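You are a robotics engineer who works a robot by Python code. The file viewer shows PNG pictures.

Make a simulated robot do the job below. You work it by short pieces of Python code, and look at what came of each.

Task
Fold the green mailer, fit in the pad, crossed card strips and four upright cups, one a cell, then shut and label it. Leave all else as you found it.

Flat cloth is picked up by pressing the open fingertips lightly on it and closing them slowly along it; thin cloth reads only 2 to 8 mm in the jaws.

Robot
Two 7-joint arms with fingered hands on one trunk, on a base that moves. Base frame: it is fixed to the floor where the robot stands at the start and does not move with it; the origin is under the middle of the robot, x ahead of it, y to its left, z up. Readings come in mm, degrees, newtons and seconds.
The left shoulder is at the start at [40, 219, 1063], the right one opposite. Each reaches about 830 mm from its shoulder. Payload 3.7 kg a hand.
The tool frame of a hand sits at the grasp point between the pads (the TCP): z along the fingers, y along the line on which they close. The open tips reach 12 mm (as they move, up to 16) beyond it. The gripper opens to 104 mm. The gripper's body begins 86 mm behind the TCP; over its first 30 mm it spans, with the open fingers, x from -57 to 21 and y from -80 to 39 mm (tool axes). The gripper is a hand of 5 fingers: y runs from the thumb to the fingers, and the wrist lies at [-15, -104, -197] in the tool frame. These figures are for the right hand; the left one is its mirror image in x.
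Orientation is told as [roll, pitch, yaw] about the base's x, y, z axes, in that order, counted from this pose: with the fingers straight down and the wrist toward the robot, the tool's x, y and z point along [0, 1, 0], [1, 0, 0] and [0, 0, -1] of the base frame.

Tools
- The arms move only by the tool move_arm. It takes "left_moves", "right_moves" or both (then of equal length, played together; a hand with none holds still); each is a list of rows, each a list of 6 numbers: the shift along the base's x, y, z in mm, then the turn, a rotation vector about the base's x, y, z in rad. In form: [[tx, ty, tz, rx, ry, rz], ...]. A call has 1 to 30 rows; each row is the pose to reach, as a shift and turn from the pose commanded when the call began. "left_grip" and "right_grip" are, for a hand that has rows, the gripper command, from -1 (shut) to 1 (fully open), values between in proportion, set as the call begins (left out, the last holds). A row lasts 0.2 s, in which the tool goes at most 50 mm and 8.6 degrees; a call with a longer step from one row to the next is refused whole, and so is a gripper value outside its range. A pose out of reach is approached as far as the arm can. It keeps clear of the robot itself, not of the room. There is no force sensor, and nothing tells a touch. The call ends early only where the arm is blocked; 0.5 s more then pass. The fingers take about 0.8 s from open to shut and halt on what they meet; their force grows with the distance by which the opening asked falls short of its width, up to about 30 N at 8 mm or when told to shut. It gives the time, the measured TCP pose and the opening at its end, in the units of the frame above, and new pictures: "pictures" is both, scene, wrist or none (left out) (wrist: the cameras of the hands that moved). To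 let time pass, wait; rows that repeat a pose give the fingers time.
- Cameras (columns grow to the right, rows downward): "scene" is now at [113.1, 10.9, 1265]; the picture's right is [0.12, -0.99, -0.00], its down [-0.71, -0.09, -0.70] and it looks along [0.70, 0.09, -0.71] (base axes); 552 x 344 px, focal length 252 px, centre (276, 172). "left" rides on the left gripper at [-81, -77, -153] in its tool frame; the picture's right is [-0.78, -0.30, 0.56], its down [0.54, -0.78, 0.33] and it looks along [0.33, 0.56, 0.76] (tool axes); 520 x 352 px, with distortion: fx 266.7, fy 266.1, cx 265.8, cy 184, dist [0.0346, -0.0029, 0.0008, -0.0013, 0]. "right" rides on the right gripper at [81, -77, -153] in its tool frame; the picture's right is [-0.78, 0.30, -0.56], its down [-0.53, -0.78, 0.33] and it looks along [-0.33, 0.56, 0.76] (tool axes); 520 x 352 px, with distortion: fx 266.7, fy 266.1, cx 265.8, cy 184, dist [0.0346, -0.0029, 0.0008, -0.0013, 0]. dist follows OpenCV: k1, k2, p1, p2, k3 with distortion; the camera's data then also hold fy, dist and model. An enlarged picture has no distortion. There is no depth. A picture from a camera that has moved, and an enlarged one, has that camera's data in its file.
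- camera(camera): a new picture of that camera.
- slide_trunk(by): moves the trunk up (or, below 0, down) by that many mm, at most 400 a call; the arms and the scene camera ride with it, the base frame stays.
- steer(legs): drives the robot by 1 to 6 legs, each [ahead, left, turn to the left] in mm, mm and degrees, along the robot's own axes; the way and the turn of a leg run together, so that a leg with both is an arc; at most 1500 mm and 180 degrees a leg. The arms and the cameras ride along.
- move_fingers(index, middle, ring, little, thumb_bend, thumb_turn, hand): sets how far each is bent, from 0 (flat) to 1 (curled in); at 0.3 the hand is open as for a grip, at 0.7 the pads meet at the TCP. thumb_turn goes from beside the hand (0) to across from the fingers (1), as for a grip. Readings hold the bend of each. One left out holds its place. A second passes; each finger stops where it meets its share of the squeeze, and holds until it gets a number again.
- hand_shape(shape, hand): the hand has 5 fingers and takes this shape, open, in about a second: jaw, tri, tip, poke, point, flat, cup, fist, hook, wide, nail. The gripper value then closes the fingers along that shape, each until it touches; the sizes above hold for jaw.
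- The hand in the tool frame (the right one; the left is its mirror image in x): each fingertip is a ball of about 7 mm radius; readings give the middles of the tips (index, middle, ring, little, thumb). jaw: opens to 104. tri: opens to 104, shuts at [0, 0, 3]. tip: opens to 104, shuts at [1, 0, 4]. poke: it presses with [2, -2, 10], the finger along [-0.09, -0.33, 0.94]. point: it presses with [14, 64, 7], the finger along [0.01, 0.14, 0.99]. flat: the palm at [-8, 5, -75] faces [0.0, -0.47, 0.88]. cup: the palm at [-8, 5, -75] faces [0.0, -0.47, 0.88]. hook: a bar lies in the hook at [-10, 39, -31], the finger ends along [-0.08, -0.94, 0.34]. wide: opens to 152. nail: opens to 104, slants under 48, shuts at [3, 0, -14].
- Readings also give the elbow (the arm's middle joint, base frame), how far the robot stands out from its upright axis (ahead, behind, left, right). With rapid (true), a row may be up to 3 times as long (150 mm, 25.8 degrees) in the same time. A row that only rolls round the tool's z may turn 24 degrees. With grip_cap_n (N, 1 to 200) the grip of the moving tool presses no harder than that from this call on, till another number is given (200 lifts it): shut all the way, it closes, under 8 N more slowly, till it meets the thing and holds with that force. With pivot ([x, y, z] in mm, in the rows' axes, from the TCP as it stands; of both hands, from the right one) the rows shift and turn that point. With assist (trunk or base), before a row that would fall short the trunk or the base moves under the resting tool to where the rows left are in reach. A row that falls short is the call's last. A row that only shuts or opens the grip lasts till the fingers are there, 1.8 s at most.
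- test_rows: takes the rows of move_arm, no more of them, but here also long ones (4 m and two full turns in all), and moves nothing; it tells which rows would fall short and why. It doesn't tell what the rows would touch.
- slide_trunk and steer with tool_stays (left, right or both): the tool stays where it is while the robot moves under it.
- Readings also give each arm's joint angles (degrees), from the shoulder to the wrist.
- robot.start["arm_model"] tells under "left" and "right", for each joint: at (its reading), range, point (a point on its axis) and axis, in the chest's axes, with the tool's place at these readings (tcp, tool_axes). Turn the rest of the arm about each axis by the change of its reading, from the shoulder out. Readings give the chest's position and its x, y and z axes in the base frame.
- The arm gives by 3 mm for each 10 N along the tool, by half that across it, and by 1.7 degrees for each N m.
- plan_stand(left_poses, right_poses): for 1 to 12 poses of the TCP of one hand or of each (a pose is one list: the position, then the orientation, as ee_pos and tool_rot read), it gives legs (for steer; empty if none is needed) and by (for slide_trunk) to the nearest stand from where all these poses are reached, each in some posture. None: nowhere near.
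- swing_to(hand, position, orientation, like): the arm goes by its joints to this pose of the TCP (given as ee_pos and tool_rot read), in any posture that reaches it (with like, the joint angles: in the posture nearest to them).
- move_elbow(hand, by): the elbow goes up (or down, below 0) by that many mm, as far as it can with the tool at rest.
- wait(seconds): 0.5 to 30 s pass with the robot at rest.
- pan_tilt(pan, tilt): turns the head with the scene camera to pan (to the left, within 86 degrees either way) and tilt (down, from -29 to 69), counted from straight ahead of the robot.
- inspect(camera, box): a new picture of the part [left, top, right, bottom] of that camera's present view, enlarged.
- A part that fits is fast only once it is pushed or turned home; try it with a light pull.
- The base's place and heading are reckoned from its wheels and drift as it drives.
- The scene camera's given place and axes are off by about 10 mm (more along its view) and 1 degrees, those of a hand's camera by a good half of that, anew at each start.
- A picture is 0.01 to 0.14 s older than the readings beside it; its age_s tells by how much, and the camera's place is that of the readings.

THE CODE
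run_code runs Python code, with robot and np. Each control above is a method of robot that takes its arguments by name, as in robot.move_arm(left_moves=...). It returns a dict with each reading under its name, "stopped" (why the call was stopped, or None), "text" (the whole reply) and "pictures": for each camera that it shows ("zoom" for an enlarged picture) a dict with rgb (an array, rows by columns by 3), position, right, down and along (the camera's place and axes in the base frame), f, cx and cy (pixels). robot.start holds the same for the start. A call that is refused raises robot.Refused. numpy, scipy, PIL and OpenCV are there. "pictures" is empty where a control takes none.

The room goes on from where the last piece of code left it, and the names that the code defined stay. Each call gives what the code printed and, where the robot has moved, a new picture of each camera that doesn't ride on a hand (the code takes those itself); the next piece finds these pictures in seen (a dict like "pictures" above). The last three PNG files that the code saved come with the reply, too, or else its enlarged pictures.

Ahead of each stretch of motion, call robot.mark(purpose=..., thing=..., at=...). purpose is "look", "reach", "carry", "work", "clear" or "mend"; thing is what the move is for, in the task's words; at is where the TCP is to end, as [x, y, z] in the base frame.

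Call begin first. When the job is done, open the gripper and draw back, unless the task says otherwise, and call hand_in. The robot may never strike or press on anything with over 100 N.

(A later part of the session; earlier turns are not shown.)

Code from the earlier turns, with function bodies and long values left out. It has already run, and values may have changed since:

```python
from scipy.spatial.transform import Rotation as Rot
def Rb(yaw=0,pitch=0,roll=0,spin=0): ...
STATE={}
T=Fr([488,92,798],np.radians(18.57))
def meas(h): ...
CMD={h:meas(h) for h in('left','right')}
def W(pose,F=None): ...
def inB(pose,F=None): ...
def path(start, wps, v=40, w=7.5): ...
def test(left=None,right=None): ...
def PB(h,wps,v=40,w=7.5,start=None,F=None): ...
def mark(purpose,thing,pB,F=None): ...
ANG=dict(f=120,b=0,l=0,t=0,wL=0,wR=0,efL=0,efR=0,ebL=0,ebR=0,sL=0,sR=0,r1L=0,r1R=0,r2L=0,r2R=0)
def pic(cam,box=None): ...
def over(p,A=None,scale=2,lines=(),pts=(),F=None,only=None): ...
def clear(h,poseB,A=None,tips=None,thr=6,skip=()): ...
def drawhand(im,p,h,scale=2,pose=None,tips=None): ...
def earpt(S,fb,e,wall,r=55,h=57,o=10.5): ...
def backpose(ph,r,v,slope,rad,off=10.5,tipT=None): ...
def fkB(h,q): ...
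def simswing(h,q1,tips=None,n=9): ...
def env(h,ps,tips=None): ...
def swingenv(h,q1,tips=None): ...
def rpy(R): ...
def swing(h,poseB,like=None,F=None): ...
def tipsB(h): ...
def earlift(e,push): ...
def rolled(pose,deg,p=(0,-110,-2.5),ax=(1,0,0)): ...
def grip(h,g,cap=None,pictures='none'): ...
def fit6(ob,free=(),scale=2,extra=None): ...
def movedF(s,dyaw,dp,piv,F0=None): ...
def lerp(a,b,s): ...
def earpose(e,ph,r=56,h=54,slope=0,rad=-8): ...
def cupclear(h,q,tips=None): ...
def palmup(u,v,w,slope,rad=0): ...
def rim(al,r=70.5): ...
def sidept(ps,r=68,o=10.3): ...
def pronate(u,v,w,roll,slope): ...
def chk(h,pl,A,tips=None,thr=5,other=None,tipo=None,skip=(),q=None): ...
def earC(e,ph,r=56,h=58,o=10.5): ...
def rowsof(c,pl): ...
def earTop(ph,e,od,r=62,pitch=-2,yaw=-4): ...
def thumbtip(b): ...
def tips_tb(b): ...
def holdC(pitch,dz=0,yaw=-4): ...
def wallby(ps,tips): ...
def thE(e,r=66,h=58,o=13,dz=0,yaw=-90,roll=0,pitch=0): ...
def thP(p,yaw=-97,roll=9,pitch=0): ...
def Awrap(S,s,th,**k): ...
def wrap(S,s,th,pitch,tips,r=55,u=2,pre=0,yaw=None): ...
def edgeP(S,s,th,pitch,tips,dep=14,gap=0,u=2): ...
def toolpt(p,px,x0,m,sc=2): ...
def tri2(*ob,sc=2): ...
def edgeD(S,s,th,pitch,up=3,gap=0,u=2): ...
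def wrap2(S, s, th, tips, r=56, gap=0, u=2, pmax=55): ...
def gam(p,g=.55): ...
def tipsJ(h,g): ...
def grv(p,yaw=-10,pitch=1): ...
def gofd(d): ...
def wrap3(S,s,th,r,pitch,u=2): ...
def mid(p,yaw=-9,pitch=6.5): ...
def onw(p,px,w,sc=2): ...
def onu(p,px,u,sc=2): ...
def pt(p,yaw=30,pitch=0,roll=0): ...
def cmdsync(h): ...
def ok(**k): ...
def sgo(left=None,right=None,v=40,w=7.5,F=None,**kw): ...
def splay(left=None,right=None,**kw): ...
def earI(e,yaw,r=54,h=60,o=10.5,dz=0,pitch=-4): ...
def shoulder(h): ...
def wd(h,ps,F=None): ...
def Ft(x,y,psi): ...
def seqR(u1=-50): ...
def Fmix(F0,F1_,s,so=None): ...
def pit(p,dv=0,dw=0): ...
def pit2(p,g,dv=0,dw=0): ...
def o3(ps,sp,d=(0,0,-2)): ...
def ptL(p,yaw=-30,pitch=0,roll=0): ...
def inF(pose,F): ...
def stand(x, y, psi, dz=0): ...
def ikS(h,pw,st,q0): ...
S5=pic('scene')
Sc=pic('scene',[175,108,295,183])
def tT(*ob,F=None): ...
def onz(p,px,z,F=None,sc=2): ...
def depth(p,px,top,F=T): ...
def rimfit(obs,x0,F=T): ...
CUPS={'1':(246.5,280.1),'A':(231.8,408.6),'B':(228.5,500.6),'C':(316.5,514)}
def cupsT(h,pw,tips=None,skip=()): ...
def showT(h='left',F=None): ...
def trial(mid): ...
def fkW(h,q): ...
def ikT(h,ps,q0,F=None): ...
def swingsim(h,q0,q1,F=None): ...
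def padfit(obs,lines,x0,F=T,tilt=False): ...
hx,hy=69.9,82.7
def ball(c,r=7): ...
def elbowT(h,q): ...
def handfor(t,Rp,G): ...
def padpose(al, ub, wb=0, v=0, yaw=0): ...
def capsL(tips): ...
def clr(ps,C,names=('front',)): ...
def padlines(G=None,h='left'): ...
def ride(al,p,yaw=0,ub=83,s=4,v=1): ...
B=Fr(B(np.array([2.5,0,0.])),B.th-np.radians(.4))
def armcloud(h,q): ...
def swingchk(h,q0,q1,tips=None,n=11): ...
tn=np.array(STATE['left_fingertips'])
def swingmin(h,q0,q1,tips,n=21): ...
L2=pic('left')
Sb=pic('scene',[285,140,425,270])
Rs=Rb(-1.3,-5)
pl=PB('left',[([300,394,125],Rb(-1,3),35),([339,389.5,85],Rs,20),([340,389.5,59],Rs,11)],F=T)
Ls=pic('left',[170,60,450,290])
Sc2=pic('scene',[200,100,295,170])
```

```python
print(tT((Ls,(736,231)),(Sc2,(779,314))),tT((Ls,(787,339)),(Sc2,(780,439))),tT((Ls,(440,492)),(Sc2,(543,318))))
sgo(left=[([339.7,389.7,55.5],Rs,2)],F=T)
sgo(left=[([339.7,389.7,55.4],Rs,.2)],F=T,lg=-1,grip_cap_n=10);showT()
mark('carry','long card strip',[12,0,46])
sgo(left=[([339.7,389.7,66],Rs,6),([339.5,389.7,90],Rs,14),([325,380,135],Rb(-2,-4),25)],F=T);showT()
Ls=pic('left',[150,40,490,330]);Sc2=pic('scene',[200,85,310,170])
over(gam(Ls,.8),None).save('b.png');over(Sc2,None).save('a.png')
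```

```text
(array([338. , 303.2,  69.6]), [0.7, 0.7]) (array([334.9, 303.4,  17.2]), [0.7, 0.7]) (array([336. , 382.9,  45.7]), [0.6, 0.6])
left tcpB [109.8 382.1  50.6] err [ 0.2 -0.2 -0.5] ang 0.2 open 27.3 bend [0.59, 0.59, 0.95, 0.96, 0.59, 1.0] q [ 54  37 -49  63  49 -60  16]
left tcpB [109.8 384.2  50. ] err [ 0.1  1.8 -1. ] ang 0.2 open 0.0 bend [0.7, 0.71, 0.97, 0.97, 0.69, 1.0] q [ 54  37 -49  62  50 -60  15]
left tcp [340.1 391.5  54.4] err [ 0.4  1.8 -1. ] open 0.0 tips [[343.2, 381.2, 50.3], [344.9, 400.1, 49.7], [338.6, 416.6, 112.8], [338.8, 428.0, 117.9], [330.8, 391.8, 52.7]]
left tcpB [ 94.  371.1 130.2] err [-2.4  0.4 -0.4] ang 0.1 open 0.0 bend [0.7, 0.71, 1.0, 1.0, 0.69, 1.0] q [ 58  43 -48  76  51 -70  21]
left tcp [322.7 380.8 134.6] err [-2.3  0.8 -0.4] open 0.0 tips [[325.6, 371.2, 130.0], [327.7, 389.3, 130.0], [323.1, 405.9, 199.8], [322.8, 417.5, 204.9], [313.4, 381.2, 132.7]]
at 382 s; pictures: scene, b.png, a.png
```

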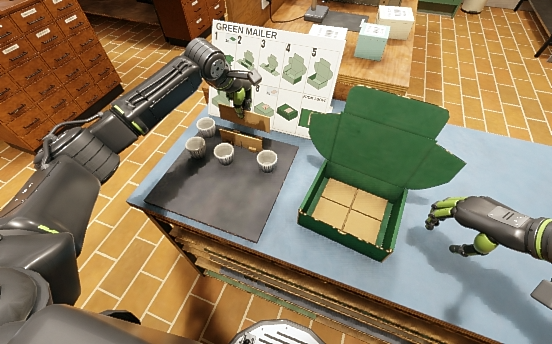

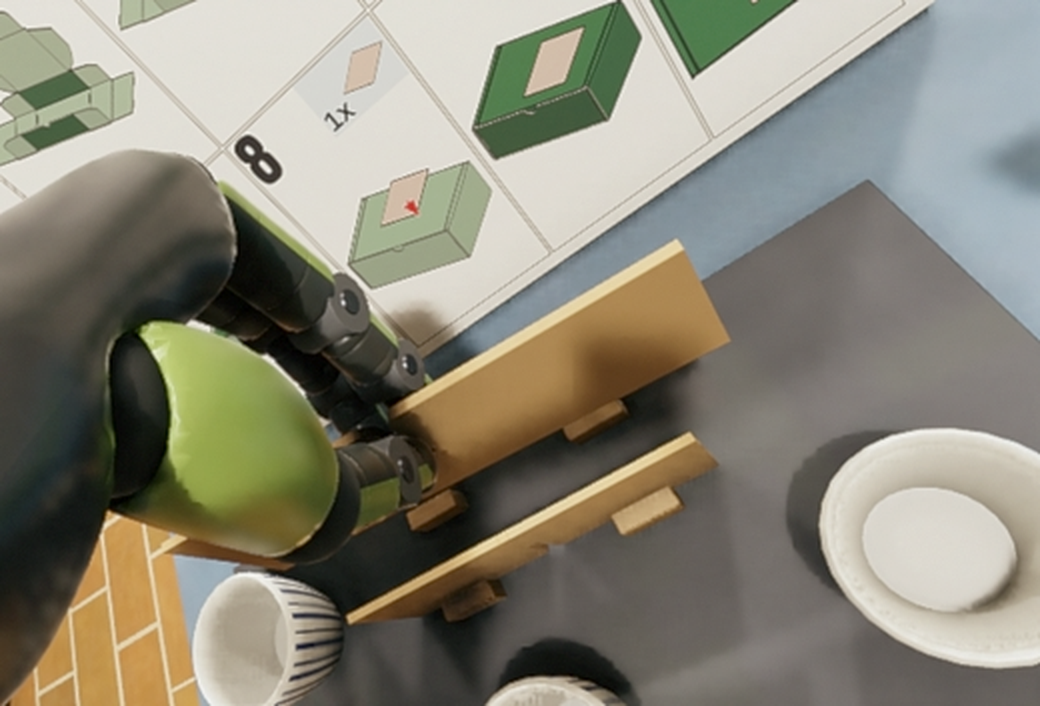

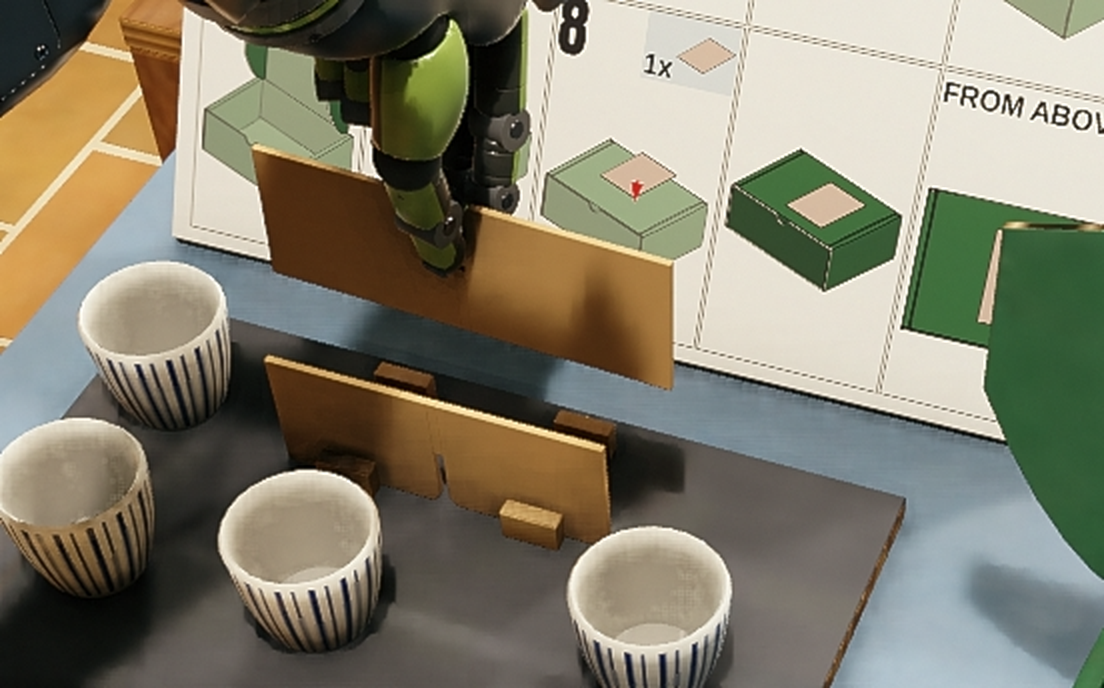

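```python
SH=54.5;ST=1.4;SL=82.5
obs=[(Sc2,(ST,SL,SH),(253,144)),(Sc2,(ST,-SL,SH),(673,260)),(Sc2,(-ST,-SL,0),(671,388)),(Sc2,(-ST,SL,0),(273,271)),(Ls,(ST,-SL,SH),(677,239)),(Ls,(-ST,-SL,SH),(684,250)),(Ls,(-ST,-SL,0),(730,341)),(Ls,(-ST,SL,0),(290,568))]
Rst,tst=padfit(obs,[],[320,378,93,-2,0,0],tilt=True)
p,R=inF(meas('left'),T);Gs=(R.T@(tst-p),R.T@Rst);print(Gs[0].round(1),Gs[1].round(3))
def Rz_(a): return Rot.from_euler('z',a,degrees=True).as_matrix()
tsh=np.array(STATE['left_fingertips'])
hov=handfor(np.array([12.5,-.7,20.]),Rz_(.4),Gs)
pl=PB('left',[([255,330,150],Rb(-4,0),35),([170,200,152],Rb(-7,0),40)],F=T)
pl=path(CMD['left'],[W(([255,330,150],Rb(-4,0)),T)+(35,),W(([172,200,150],Rb(-7,0)),T)+(42,),W(handfor(np.array([5,10,92.]),Rz_(0),Gs))+(35,),W(hov)+(22,)])
for p in pl:
    ps=inB(p);t=ps[0]+ps[1]@Gs[0];print(ps[0].round(),t.round(),clear('left',ps,ANG,tsh,20),wd('left',ps))
print(test(left=pl)[:100])
```

```text
[317.7 376.2  93.6  -4.6  -0.9   4. ] 2.1
[-4.8 -2.  41.2] [[-0.04  1.    0.01]
 [ 1.    0.04  0.  ]
 [ 0.    0.01 -1.  ]]
[ 71. 352. 138.] [ 68. 347.  97.] [] 471
[ 47. 329. 144.] [ 45. 324. 103.] [] 436
[ 28. 301. 146.] [ 26. 296. 104.] [] 409
[  8. 267. 146.] [  6. 262. 104.] [] 382
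[-11. 229. 146.] [-12. 224. 104.] [] 358
[-25. 191. 146.] [-27. 186. 104.] [] 342
[-31. 155. 146.] [-33. 151. 104.] [] 337
[-27. 116. 144.] [-29. 111. 103.] [] 346
[-17.  76. 142.] [-19.  71. 101.] [] 366
[ -5.  41. 139.] [-7. 37. 98.] [] 389
[  4.  19. 135.] [ 3. 15. 94.] [] 408
[  9.  12. 129.] [ 7.  7. 88.] [] 416
[ 11.   7. 113.] [10.  3. 71.] [] 424
[13.  5. 89.] [12.  0. 47.] [] 433
[14.  4. 61.] [13. -1. 20.] [] 443
every row is in reach
left fingertips at the last pose, as now bent (base frame): [[667.0, 172.0, 86
at 382 s; pictures: scene
```

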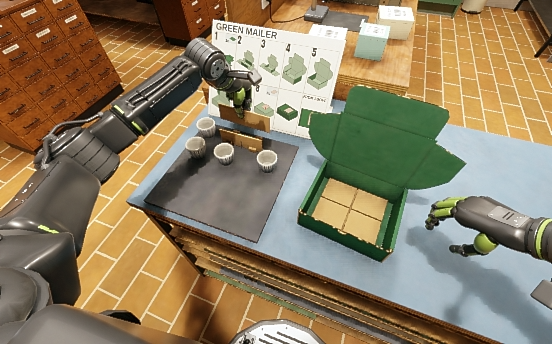

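```python
pl=path(CMD['left'],[W(([255,330,150],Rb(-4,0)),T)+(35,),W(([172,200,150],Rb(-7,0)),T)+(42,),W(handfor(np.array([6,8,95.]),Rz_(0),Gs))+(35,),W(handfor(np.array([12,0,45.]),Rz_(.4),Gs))+(22,),W(hov)+(12,)])
splay(left=pl)
def striplines(G,L,h='left'):
    p,R=meas(h);t=p+R@G[0];Rp=R@G[1];return [np.array([[x,L,0],[x,-L,0],[x,-L,SH],[x,L,SH],[x,L,0]])@Rp.T+t for x in(-ST,ST)]
Sb=pic('scene',[295,160,405,250]);Rz=pic('right',[150,40,320,210]);Ls=pic('left',[150,40,490,330])
over(gam(Sb,.8),None,lines=striplines(Gs,SL)).save('a.png');over(gam(Rz,.8),None,lines=striplines(Gs,SL)).save('b.png');over(gam(Ls,.8),None,lines=striplines(Gs,SL)).save('c.png')
```

```text
left tcpB [13.8  2.9 62.6] err [-0.5 -0.8  1.3] ang 0.3 open 0.0 bend [0.7, 0.71, 1.0, 1.0, 0.69, 1.0] q [ 50  10 -70  96  16 -88  65]
at 386 s; pictures: scene, a.png, b.png, c.png
```

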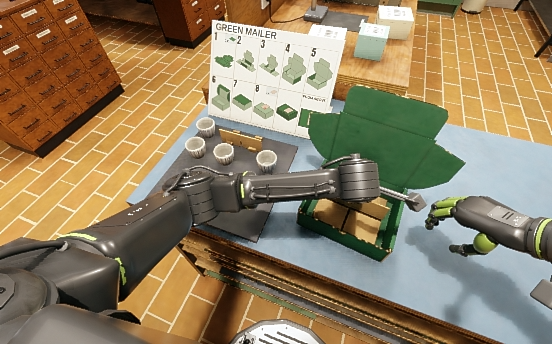

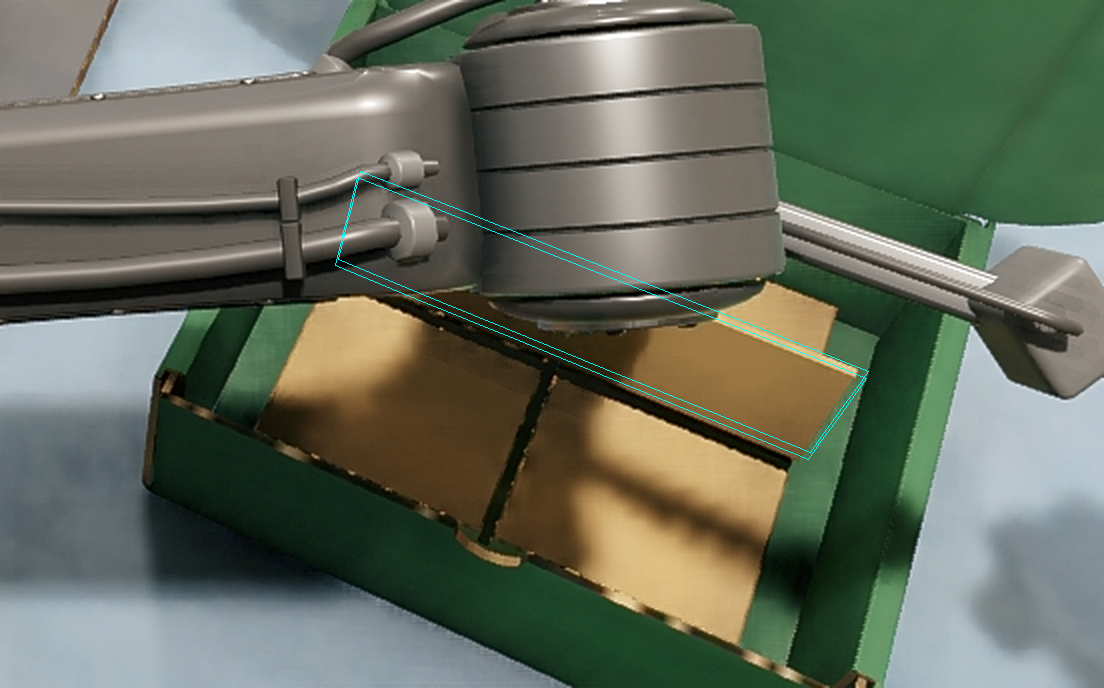

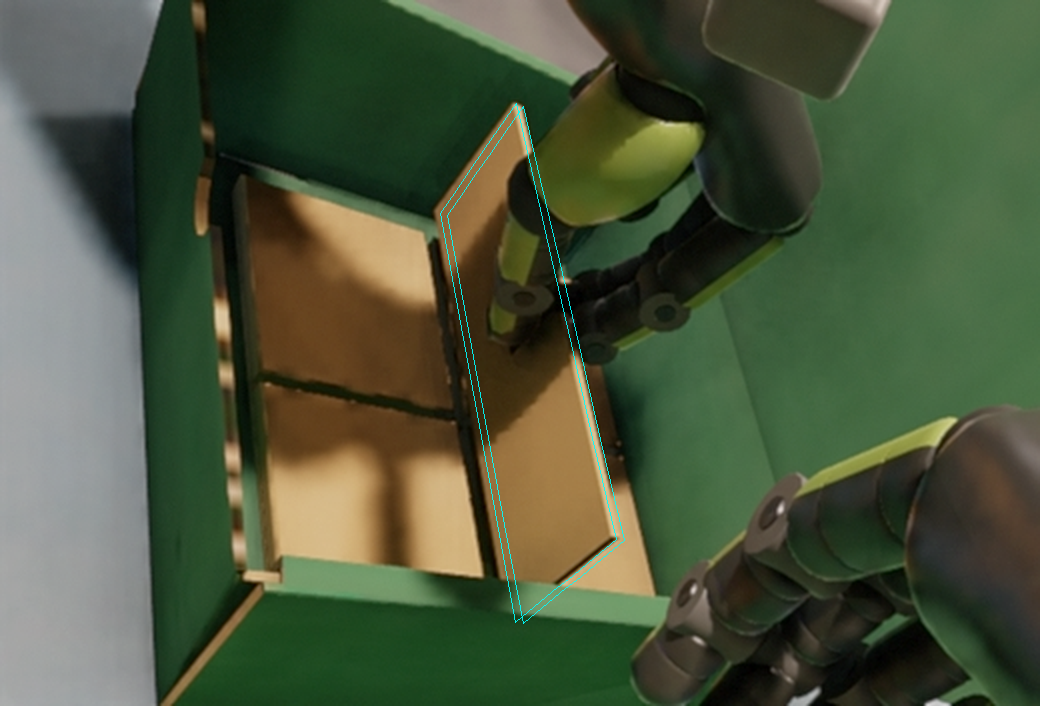

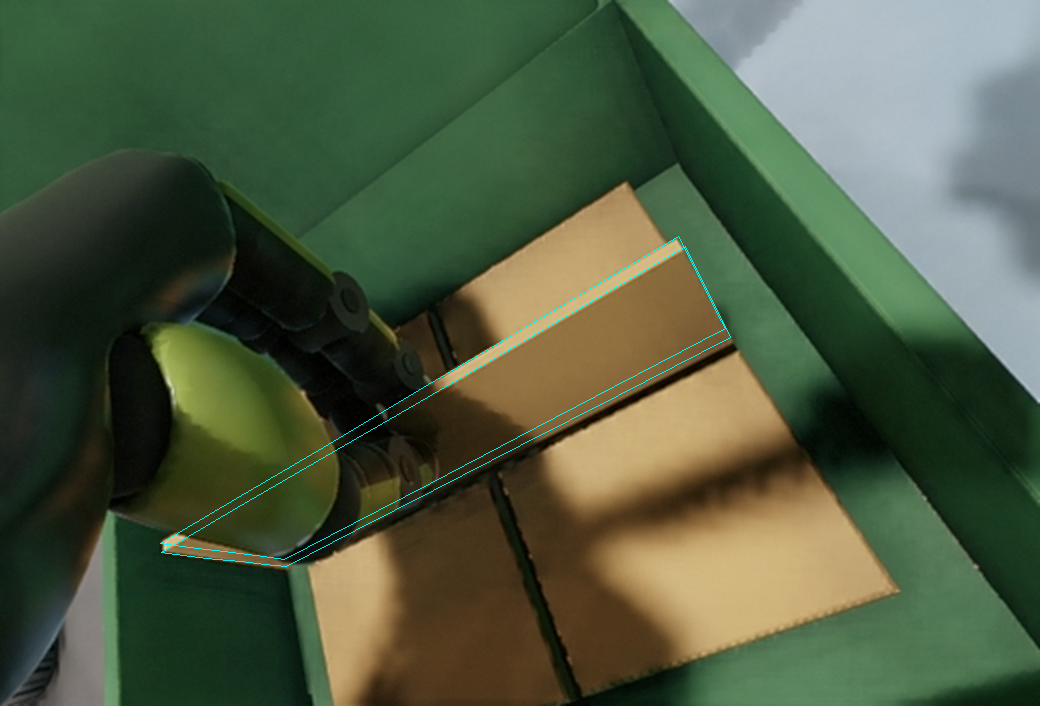

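```python
po=[(Ls,(hx,-hy,0),(626,182)),(Ls,(-hx,-hy,0),(901,594)),(Ls,(-2,-hy,0),(738,351)),(Ls,(-2,2,0),(489,481)),(Sb,(hx,-hy,0),(838,307)),(Sb,(-2,-hy,0),(787,471)),(Sb,(-2,-2,0),(556,376)),(Rz,(-hx,hy,0),(246,176)),(Rz,(-2,hy,0),(427,237)),(Rz,(-2,-2,0),(455,422))]
so=[(Ls,(ST,-SL,SH),(679,238)),(Ls,(-ST,-SL,0),(732,340)),(Ls,(-ST,SL,0),(287,568)),(Ls,(-ST,SL,SH),(163,553)),(Sb,(ST,-SL,SH),(862,370)),(Sb,(-ST,-SL,0),(800,461)),(Rz,(-ST,SL,SH),(513,104)),(Rz,(-ST,SL,0),(435,212)),(Rz,(-ST,-SL,SH),(611,540))]
Rp_,tp_=padfit(po,[],[12,0,8,0,0,0],F=B,tilt=True);Rs_,ts_=padfit(so,[],[12,0,20,0,0,0],F=B,tilt=True)
for y in(-80,0,80): print((Rp_.T@(Rs_@[0,y,0]+ts_-tp_)).round(1))
for cam in(Ls,Rz):
    a=padfit([o for o in po if o[0] is cam],[],np.r_[tp_,0,0,0],F=B);b=padfit([o for o in so if o[0] is cam],[],np.r_[ts_,0,0,0],F=B);print((b[1]-a[1]).round(1))
```

```text
[12.8 -0.5  8.8  0.1 -0.2  0.6] 3.6
[11.5 -0.5 19.7  0.4  0.4  0.8] 1.6
[ -0.9 -80.   10.1]
[-1.4 -0.  11. ]
[-1.8 80.  11.8]
[12.3 -1.3  9.2  0.2  0.   0. ] 0.7
[11.8 -1.4 20.9  0.1  0.   0. ] 0.6
[-0.5 -0.1 11.7]
[13.8  2.4  5.5 -1.2  0.   0. ] 0.3
[10.1 -2.1 21.5  0.   0.   0. ] 0.8
[-3.7 -4.5 16. ]
at 386 s; pictures: none, as the robot has not moved
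```

```python
def nudge(h,d=(0,0,0),rot=(0,0,0),about=None,F=None):
    F=F or B;p,R=inF(CMD[h],F);Rr=Rot.from_rotvec(np.radians(rot)).as_matrix();c=p if about is None else np.array(about,float)
    return (c+Rr@(p-c)+np.array(d,float),Rr@R)
sgo(left=[nudge('left',(1,0,-9),(-.5,0,-.3),ts_)+(4,)])
Sb=pic('scene',[345,195,395,235]);Rz=pic('right',[205,75,265,185]);Ls=pic('left',[330,130,430,210])
over(gam(Sb,.7),None).save('a.png');over(gam(Rz,.6),None).save('b.png');over(gam(Ls,.7),None).save('c.png')
```

```text
left tcpB [16.8  4.8 52. ] err [ 1.5  0.8 -0.2] ang 0.1 open 0.0 bend [0.7, 0.71, 1.0, 1.0, 0.69, 1.0] q [ 49  11 -70  94  16 -86  65]
at 387 s; pictures: scene, a.png, b.png, c.png
```

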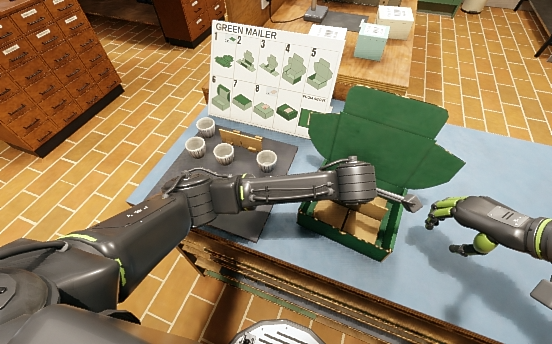

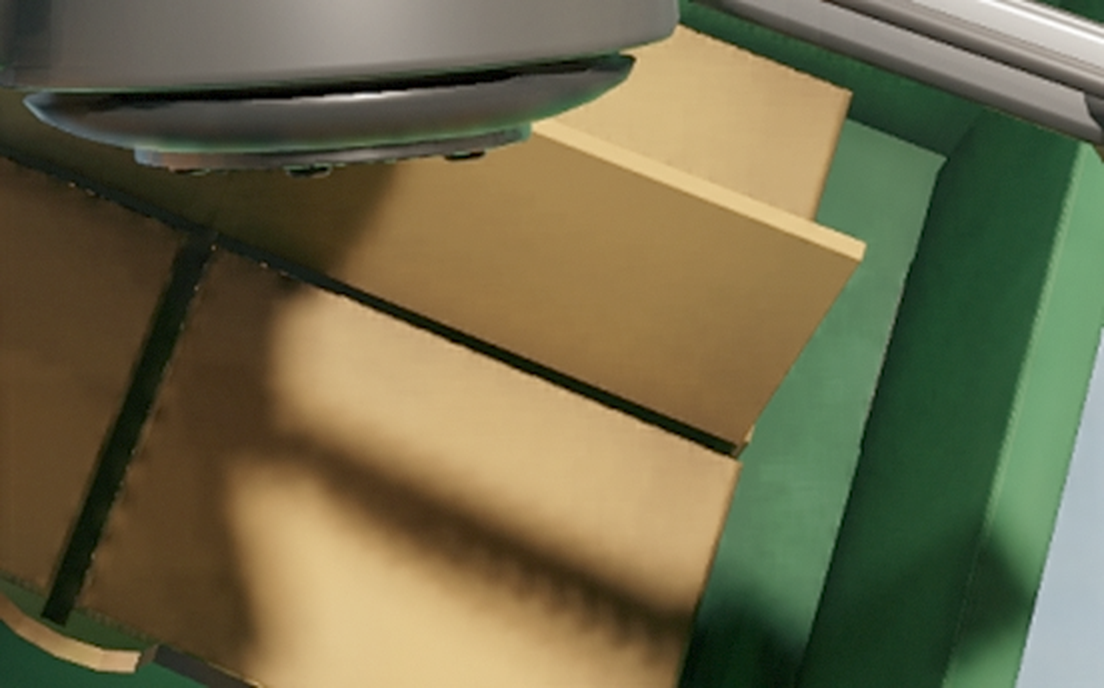

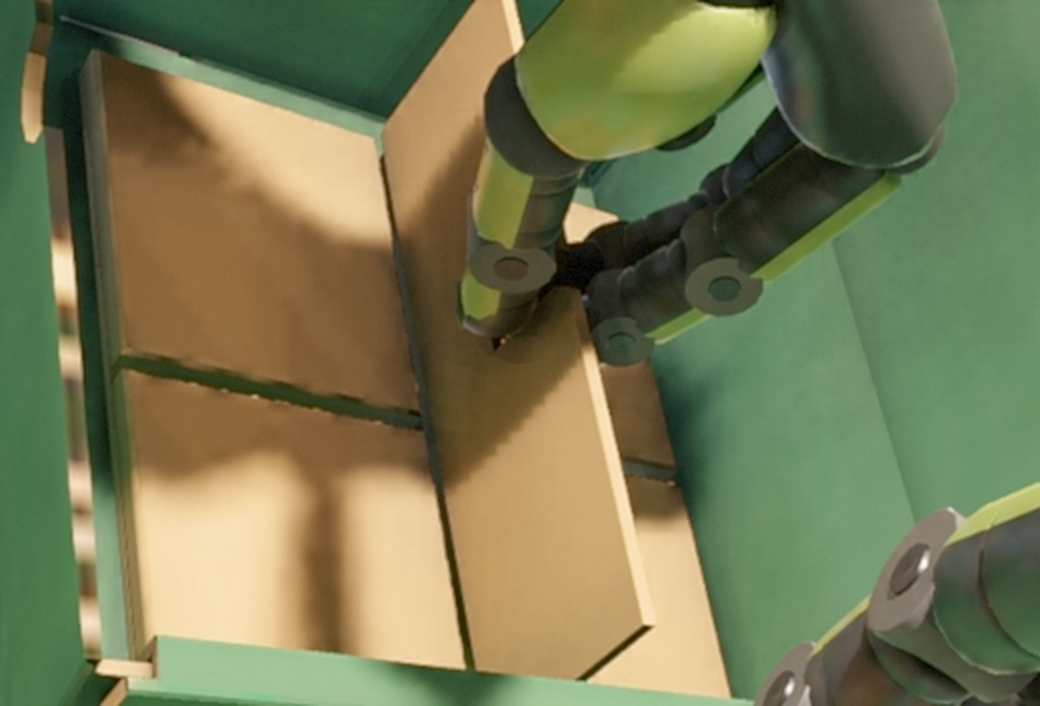

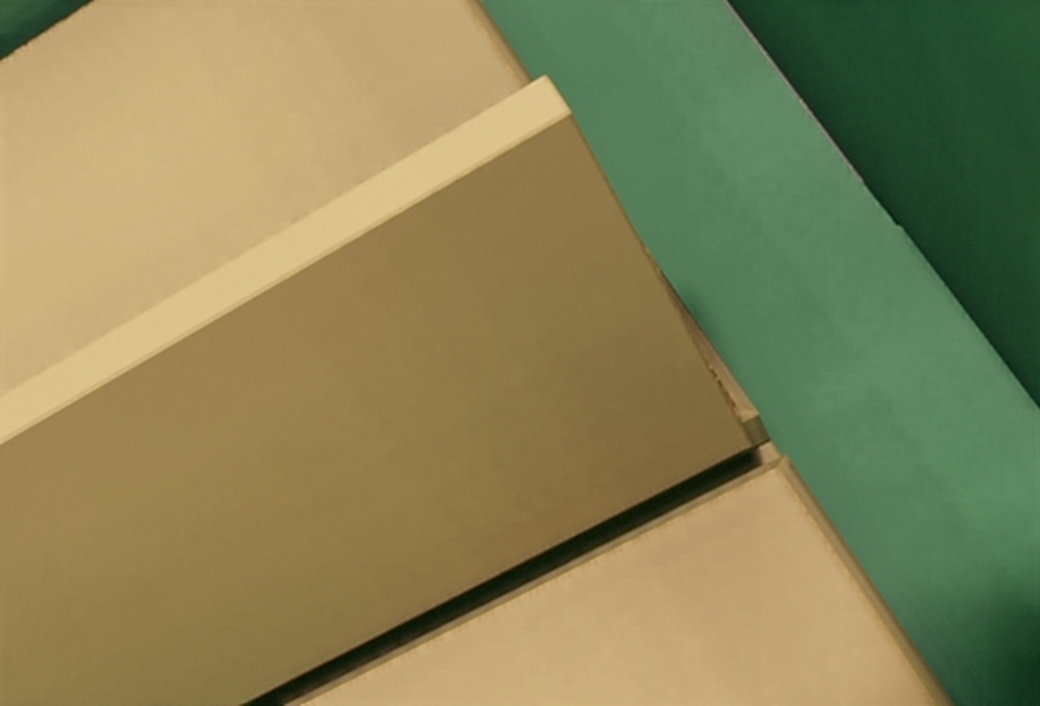

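```python
a=nudge('left',(-.9,-1.5,0));b=(a[0]+[0,0,-6.5],a[1])
sgo(left=[a+(1,),b+(2.2,)])
Sb=pic('scene',[345,195,395,235]);Rz=pic('right',[205,75,265,185]);Ls=pic('left',[330,130,430,210])
over(gam(Sb,.7),None).save('a.png');over(gam(Rz,.6),None).save('b.png');over(gam(Ls,.7),None).save('c.png')
```

```text
left tcpB [14.9  1.  46.7] err [ 0.5 -1.5  1. ] ang 0.1 open 0.0 bend [0.7, 0.71, 1.0, 1.0, 0.69, 1.0] q [ 48  10 -70  94  15 -85  65]
at 388 s; pictures: scene, a.png, b.png, c.png
```

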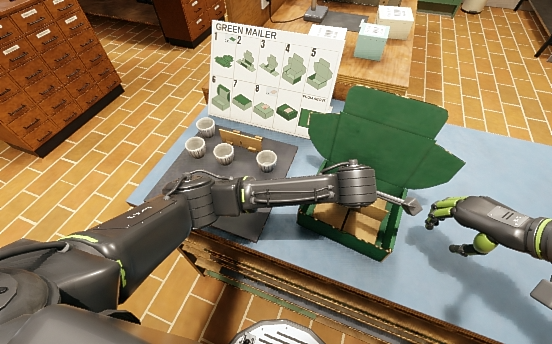

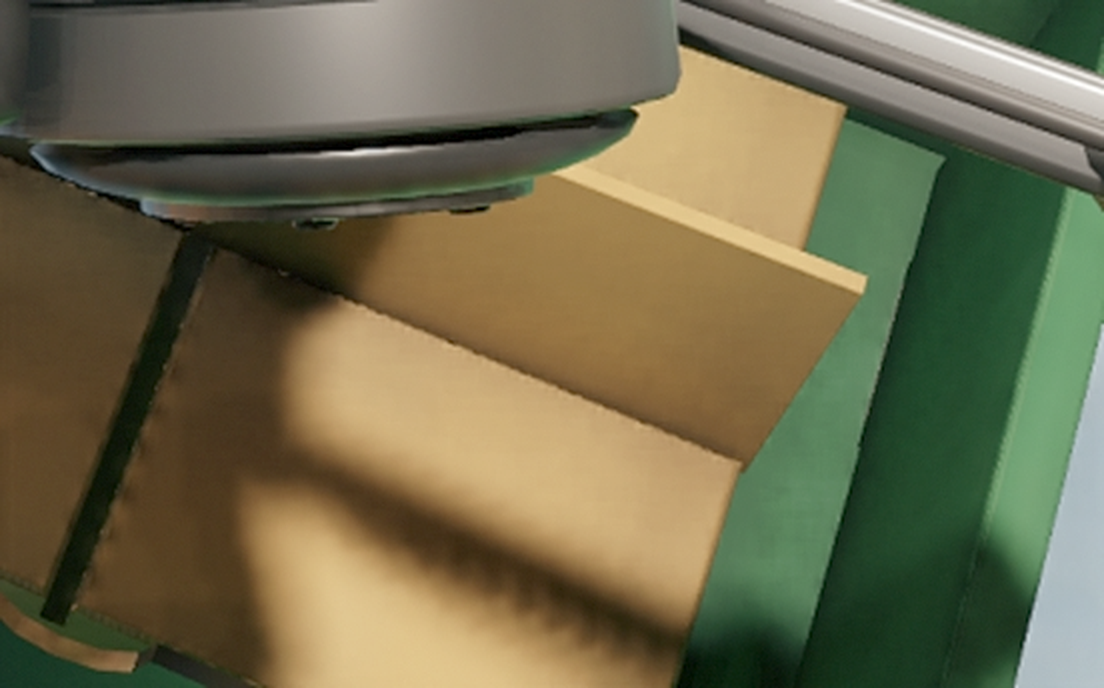

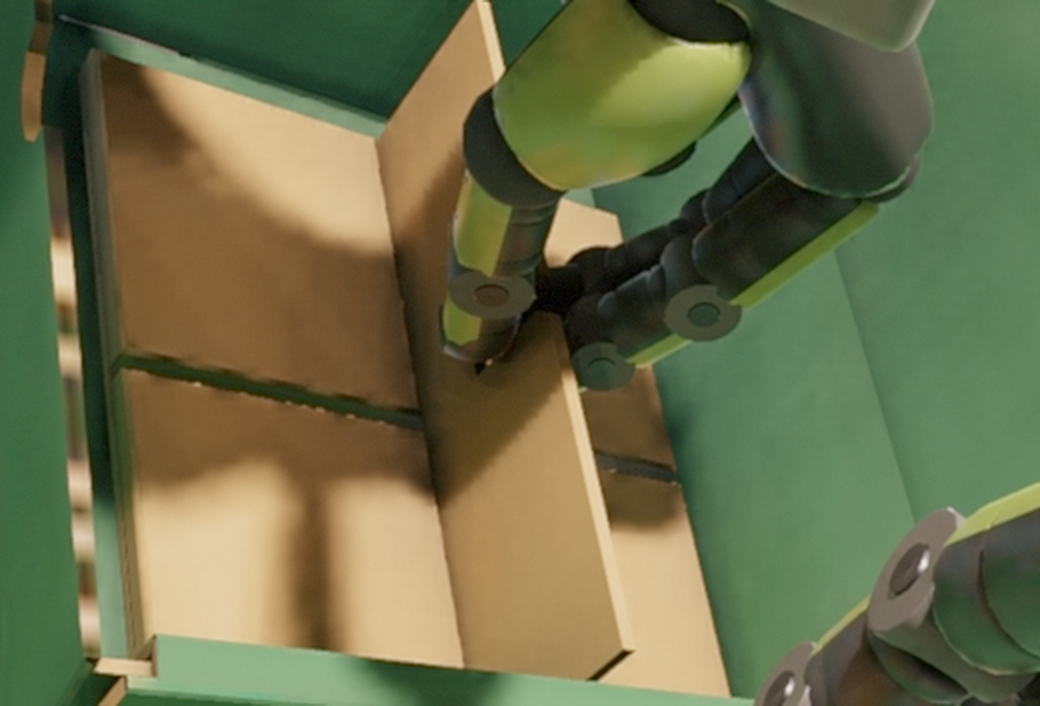

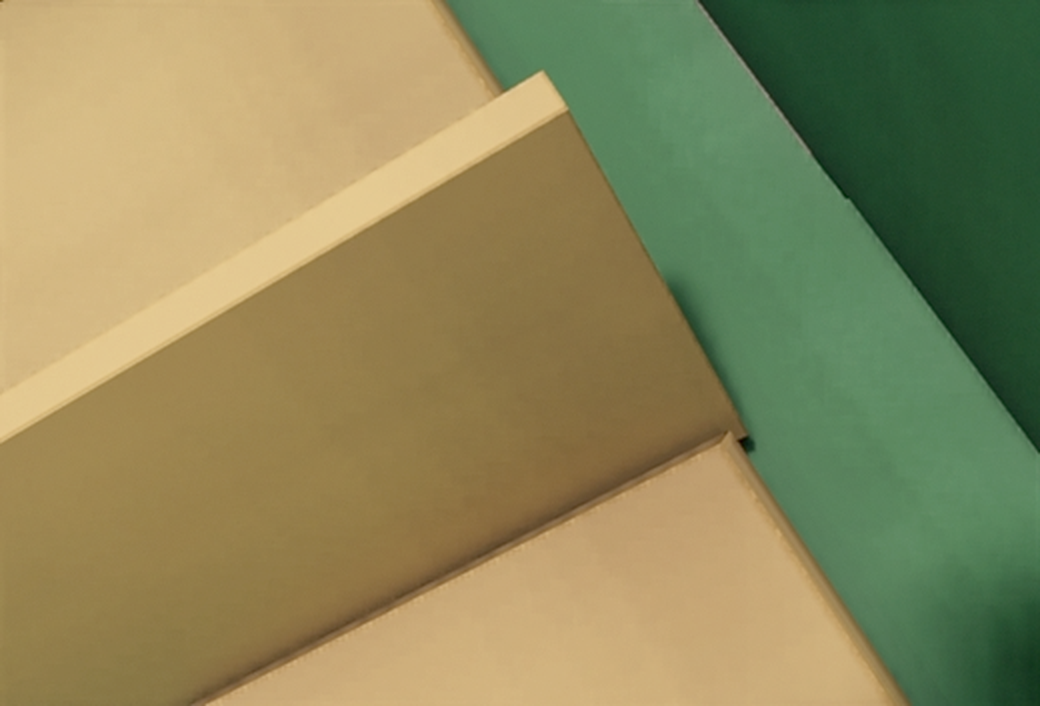

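```python
a=nudge('left',(-12.5,.6,0));b=(a[0]+[0,0,-2.2],a[1])
sgo(left=[a+(3.5,),b+(1.2,)])
Sb=pic('scene',[295,160,405,260]);Rz=pic('right',[150,40,320,210]);Ls=pic('left',[330,130,430,210]);L2=pic('left')
over(gam(Sb,.8),ANG,only=['base','front']).save('a.png');over(gam(Rz,.7),ANG,only=['base','front']).save('b.png');over(gam(Ls,.7),None).save('c.png')
```

```text
left tcpB [ 3.7  3.  44.8] err [ 1.9 -0.1  1.3] ang 0.1 open 0.0 bend [0.7, 0.71, 1.0, 1.0, 0.69, 1.0] q [ 48  12 -72  96  15 -86  67]
at 390 s; pictures: scene, a.png, b.png, c.png
```

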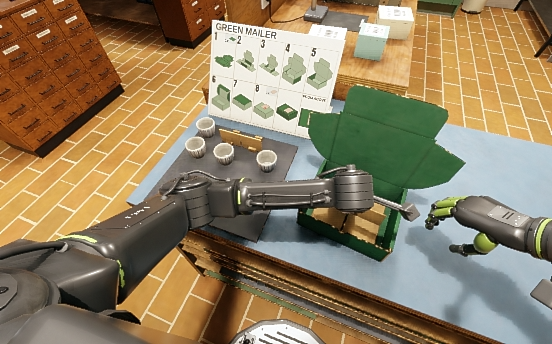

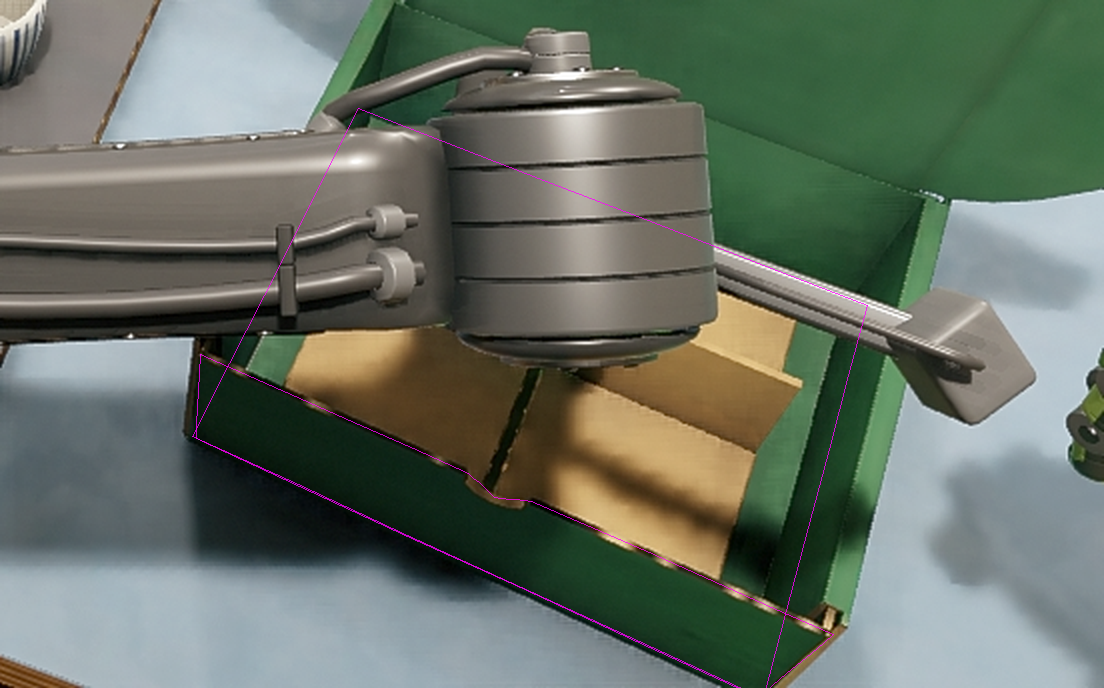

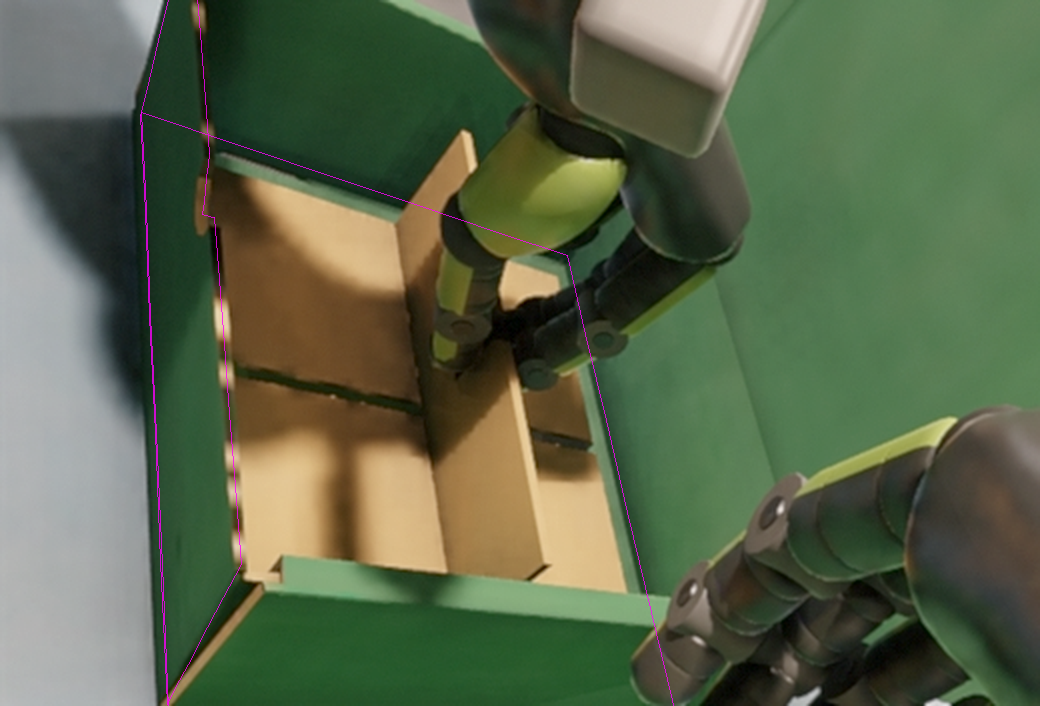

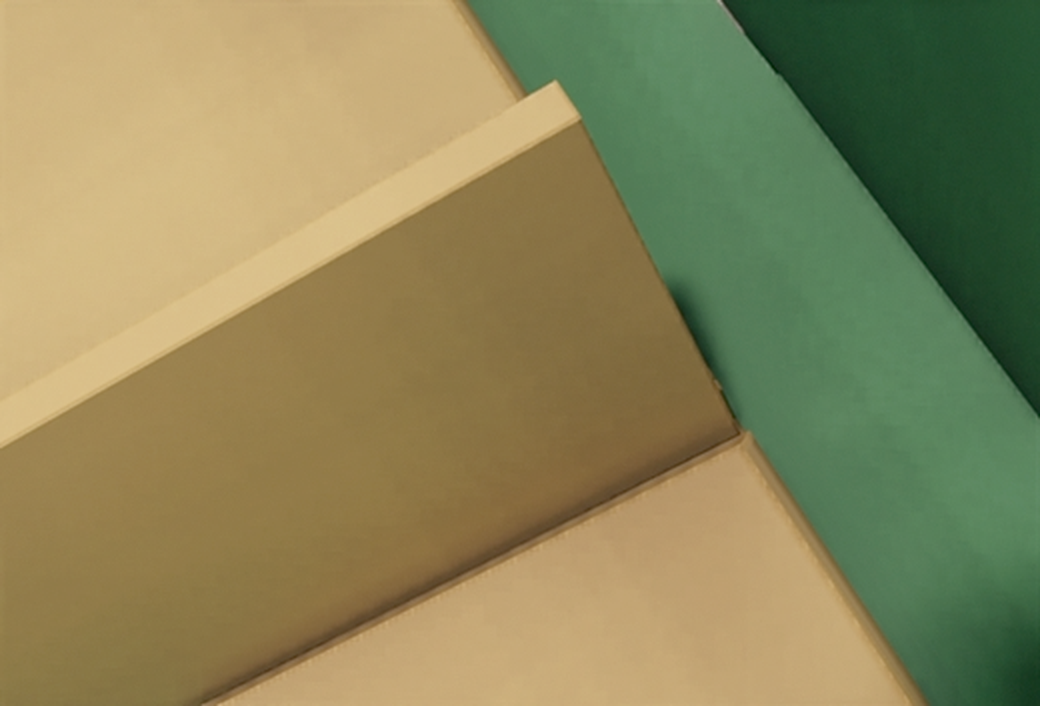

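```python
mark('clear','long card strip',[2,3,110])
c=inB(CMD['left'])
sgo(left=[(c[0]+[0,0,.8],c[1],.4)],lg=-.45)
mark('reach','short card strip',[301,362,56],T)
Rs=Rb(-1.4,-2)
pl=path(CMD['left'],[W((c[0]+[0,0,22],c[1]))+(12,),W((c[0]+[-4,14,66],c[1]))+(28,),W(([178,200,122],Rb(-6,0)),T)+(42,),W(([270,335,112],Rb(-3,0)),T)+(42,),W(([299.5,361.5,84],Rs),T)+(22,),W(([300,362,57],Rs),T)+(12,)])
for p in pl: 
    c_=clear('left',inB(p),ANG,tn,15,skip=('base',));k=cupsT('left',p,tn)
    if c_ or min(int(v.split()[-1]) for v in k.values())<25: print(inF(p,T)[0].round(),c_,k)
splay(left=pl);showT()
Ls=pic('left',[170,60,450,290]);Sc2=pic('scene',[200,100,295,170]);Sb=pic('scene',[295,160,405,260])
over(gam(Ls,.8),None).save('b.png');over(Sc2,None).save('a.png');over(gam(Sb,.8),ANG,only=['base','front']).save('c.png')
```

```text
left tcpB [ 3.1  3.4 44.2] err [ 1.2  0.3 -0.1] ang 0.1 open 29.1 bend [0.59, 0.59, 0.95, 0.96, 0.59, 1.0] q [ 48  12 -72  97  15 -86  67]
[300. 362.  68.] [] {'1': 'th 47', 'A': 'th 23', 'B': 'th 105', 'C': 'f3 87'}
[300. 362.  57.] [] {'1': 'th 45', 'A': 'th 18', 'B': 't3 99', 'C': 'f3 82'}
left tcpB [ 73.8 349.1  51.9] err [-0.4 -0.2 -0.7] ang 0.2 open 29.1 bend [0.59, 0.59, 0.95, 0.96, 0.59, 1.0] q [ 49  44 -53  80  45 -59  30]
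left tcp [299.5 361.9  56.3] err [-0.5 -0.1 -0.7] open 29.1 tips [[321.5, 351.9, 52.3], [320.3, 370.5, 51.4], [294.9, 386.8, 111.5], [294.7, 398.5, 118.6], [277.7, 362.4, 53.8]]
at 396 s; pictures: scene, b.png, a.png, c.png
```

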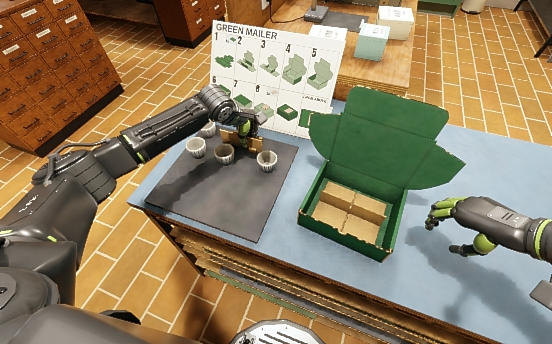

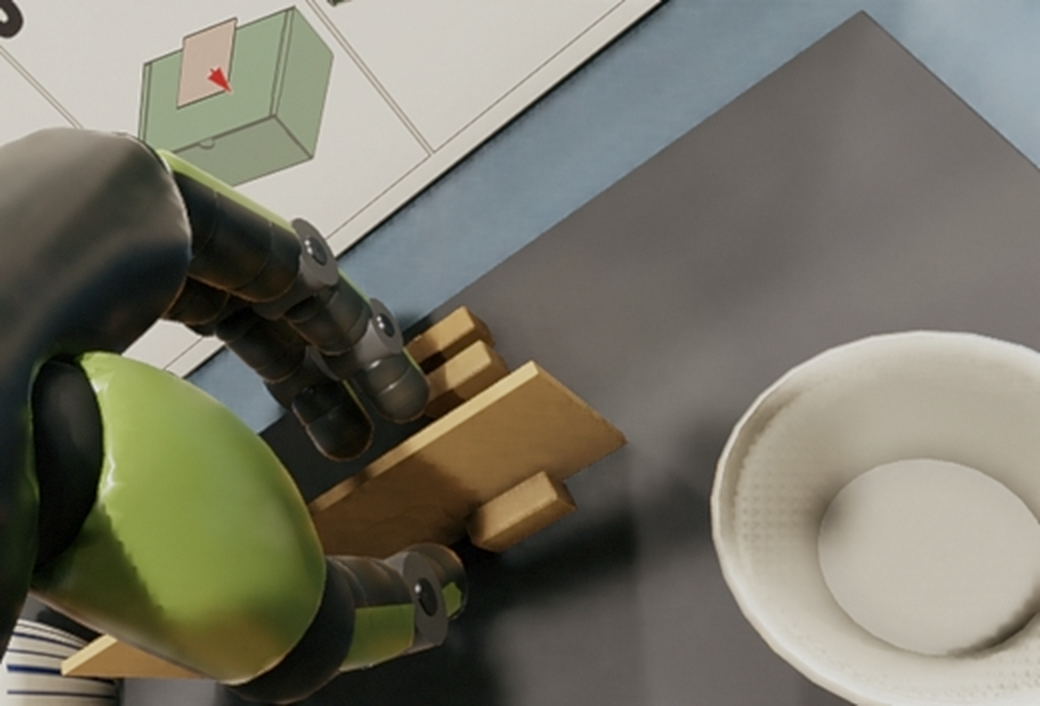

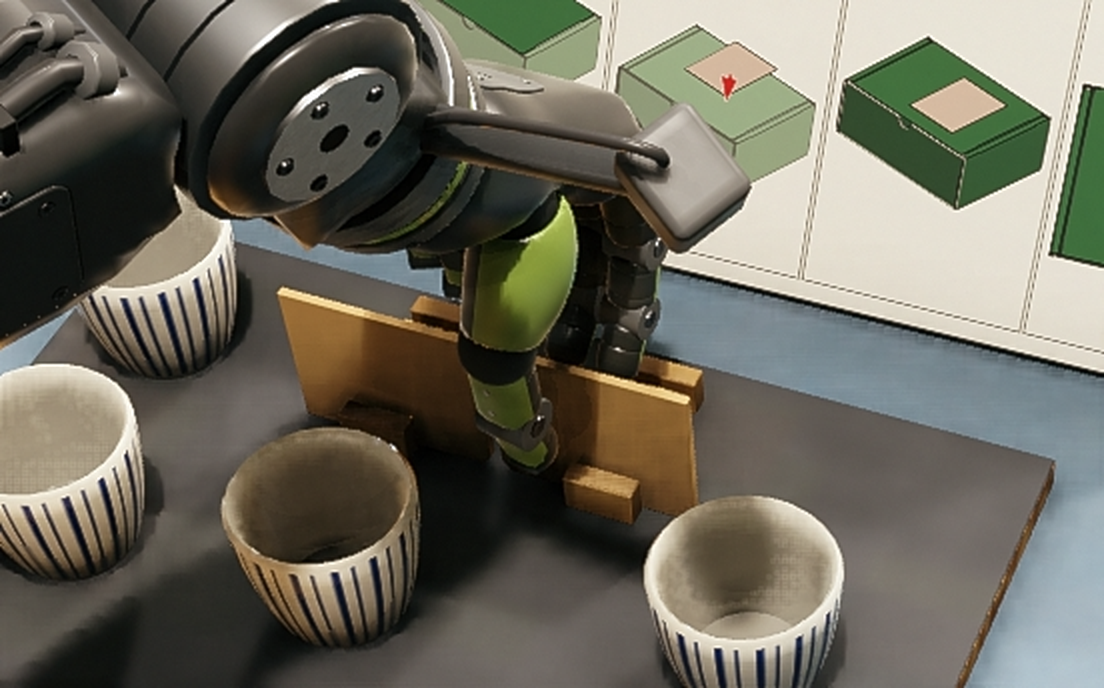

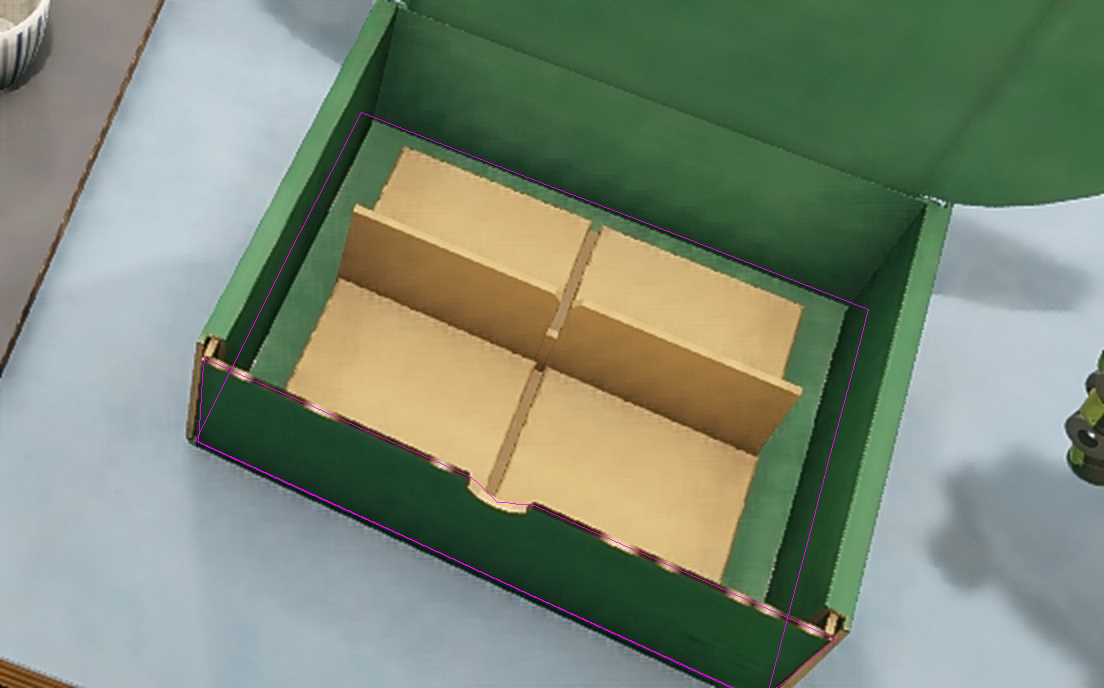

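```python
print(tT((Ls,(533,361)),(Sc2,(690,396))))
Sb0=Sb
sgo(left=[([301.5,362,56.5],Rs,.4)],F=T,lg=-1,grip_cap_n=10);showT()
mark('carry','short card strip',[-28,0,46])
sgo(left=[([301.5,362,67],Rs,6),([301,362,92],Rs,14),([280,345,140],Rb(-12,-2),25)],F=T);showT()
Ls=pic('left',[150,40,490,330]);Sc2=pic('scene',[200,85,310,170])
over(gam(Ls,.8),None).save('b.png');over(Sc2,None).save('a.png')
```

```text
(array([296.3, 316. ,  72.7]), [0.1, 0.1])
left tcpB [ 76.2 349.8  51.9] err [ 0.4  0.3 -0.2] ang 0.2 open 0.0 bend [0.7, 0.71, 1.0, 1.0, 0.68, 1.0] q [ 49  44 -53  80  45 -59  30]
left tcp [302.  362.2  56.3] err [ 0.5  0.2 -0.2] open 0.0 tips [[305.9, 352.8, 52.5], [307.3, 370.2, 52.7], [299.1, 387.2, 120.0], [300.6, 397.9, 125.3], [292.3, 362.2, 53.9]]
left tcpB [ 54.5 329.7 135.3] err [-2.4  0.  -0.3] ang 0.4 open 0.0 bend [0.7, 0.71, 1.0, 1.0, 0.68, 1.0] q [ 54  50 -50  91  55 -67  21]
left tcp [277.6 345.4 139.7] err [-2.4  0.4 -0.3] open 0.0 tips [[279.7, 335.4, 135.9], [285.0, 352.5, 135.6], [279.5, 369.8, 204.7], [281.8, 381.9, 210.0], [268.1, 347.3, 137.3]]
at 400 s; pictures: scene, b.png, a.png
```

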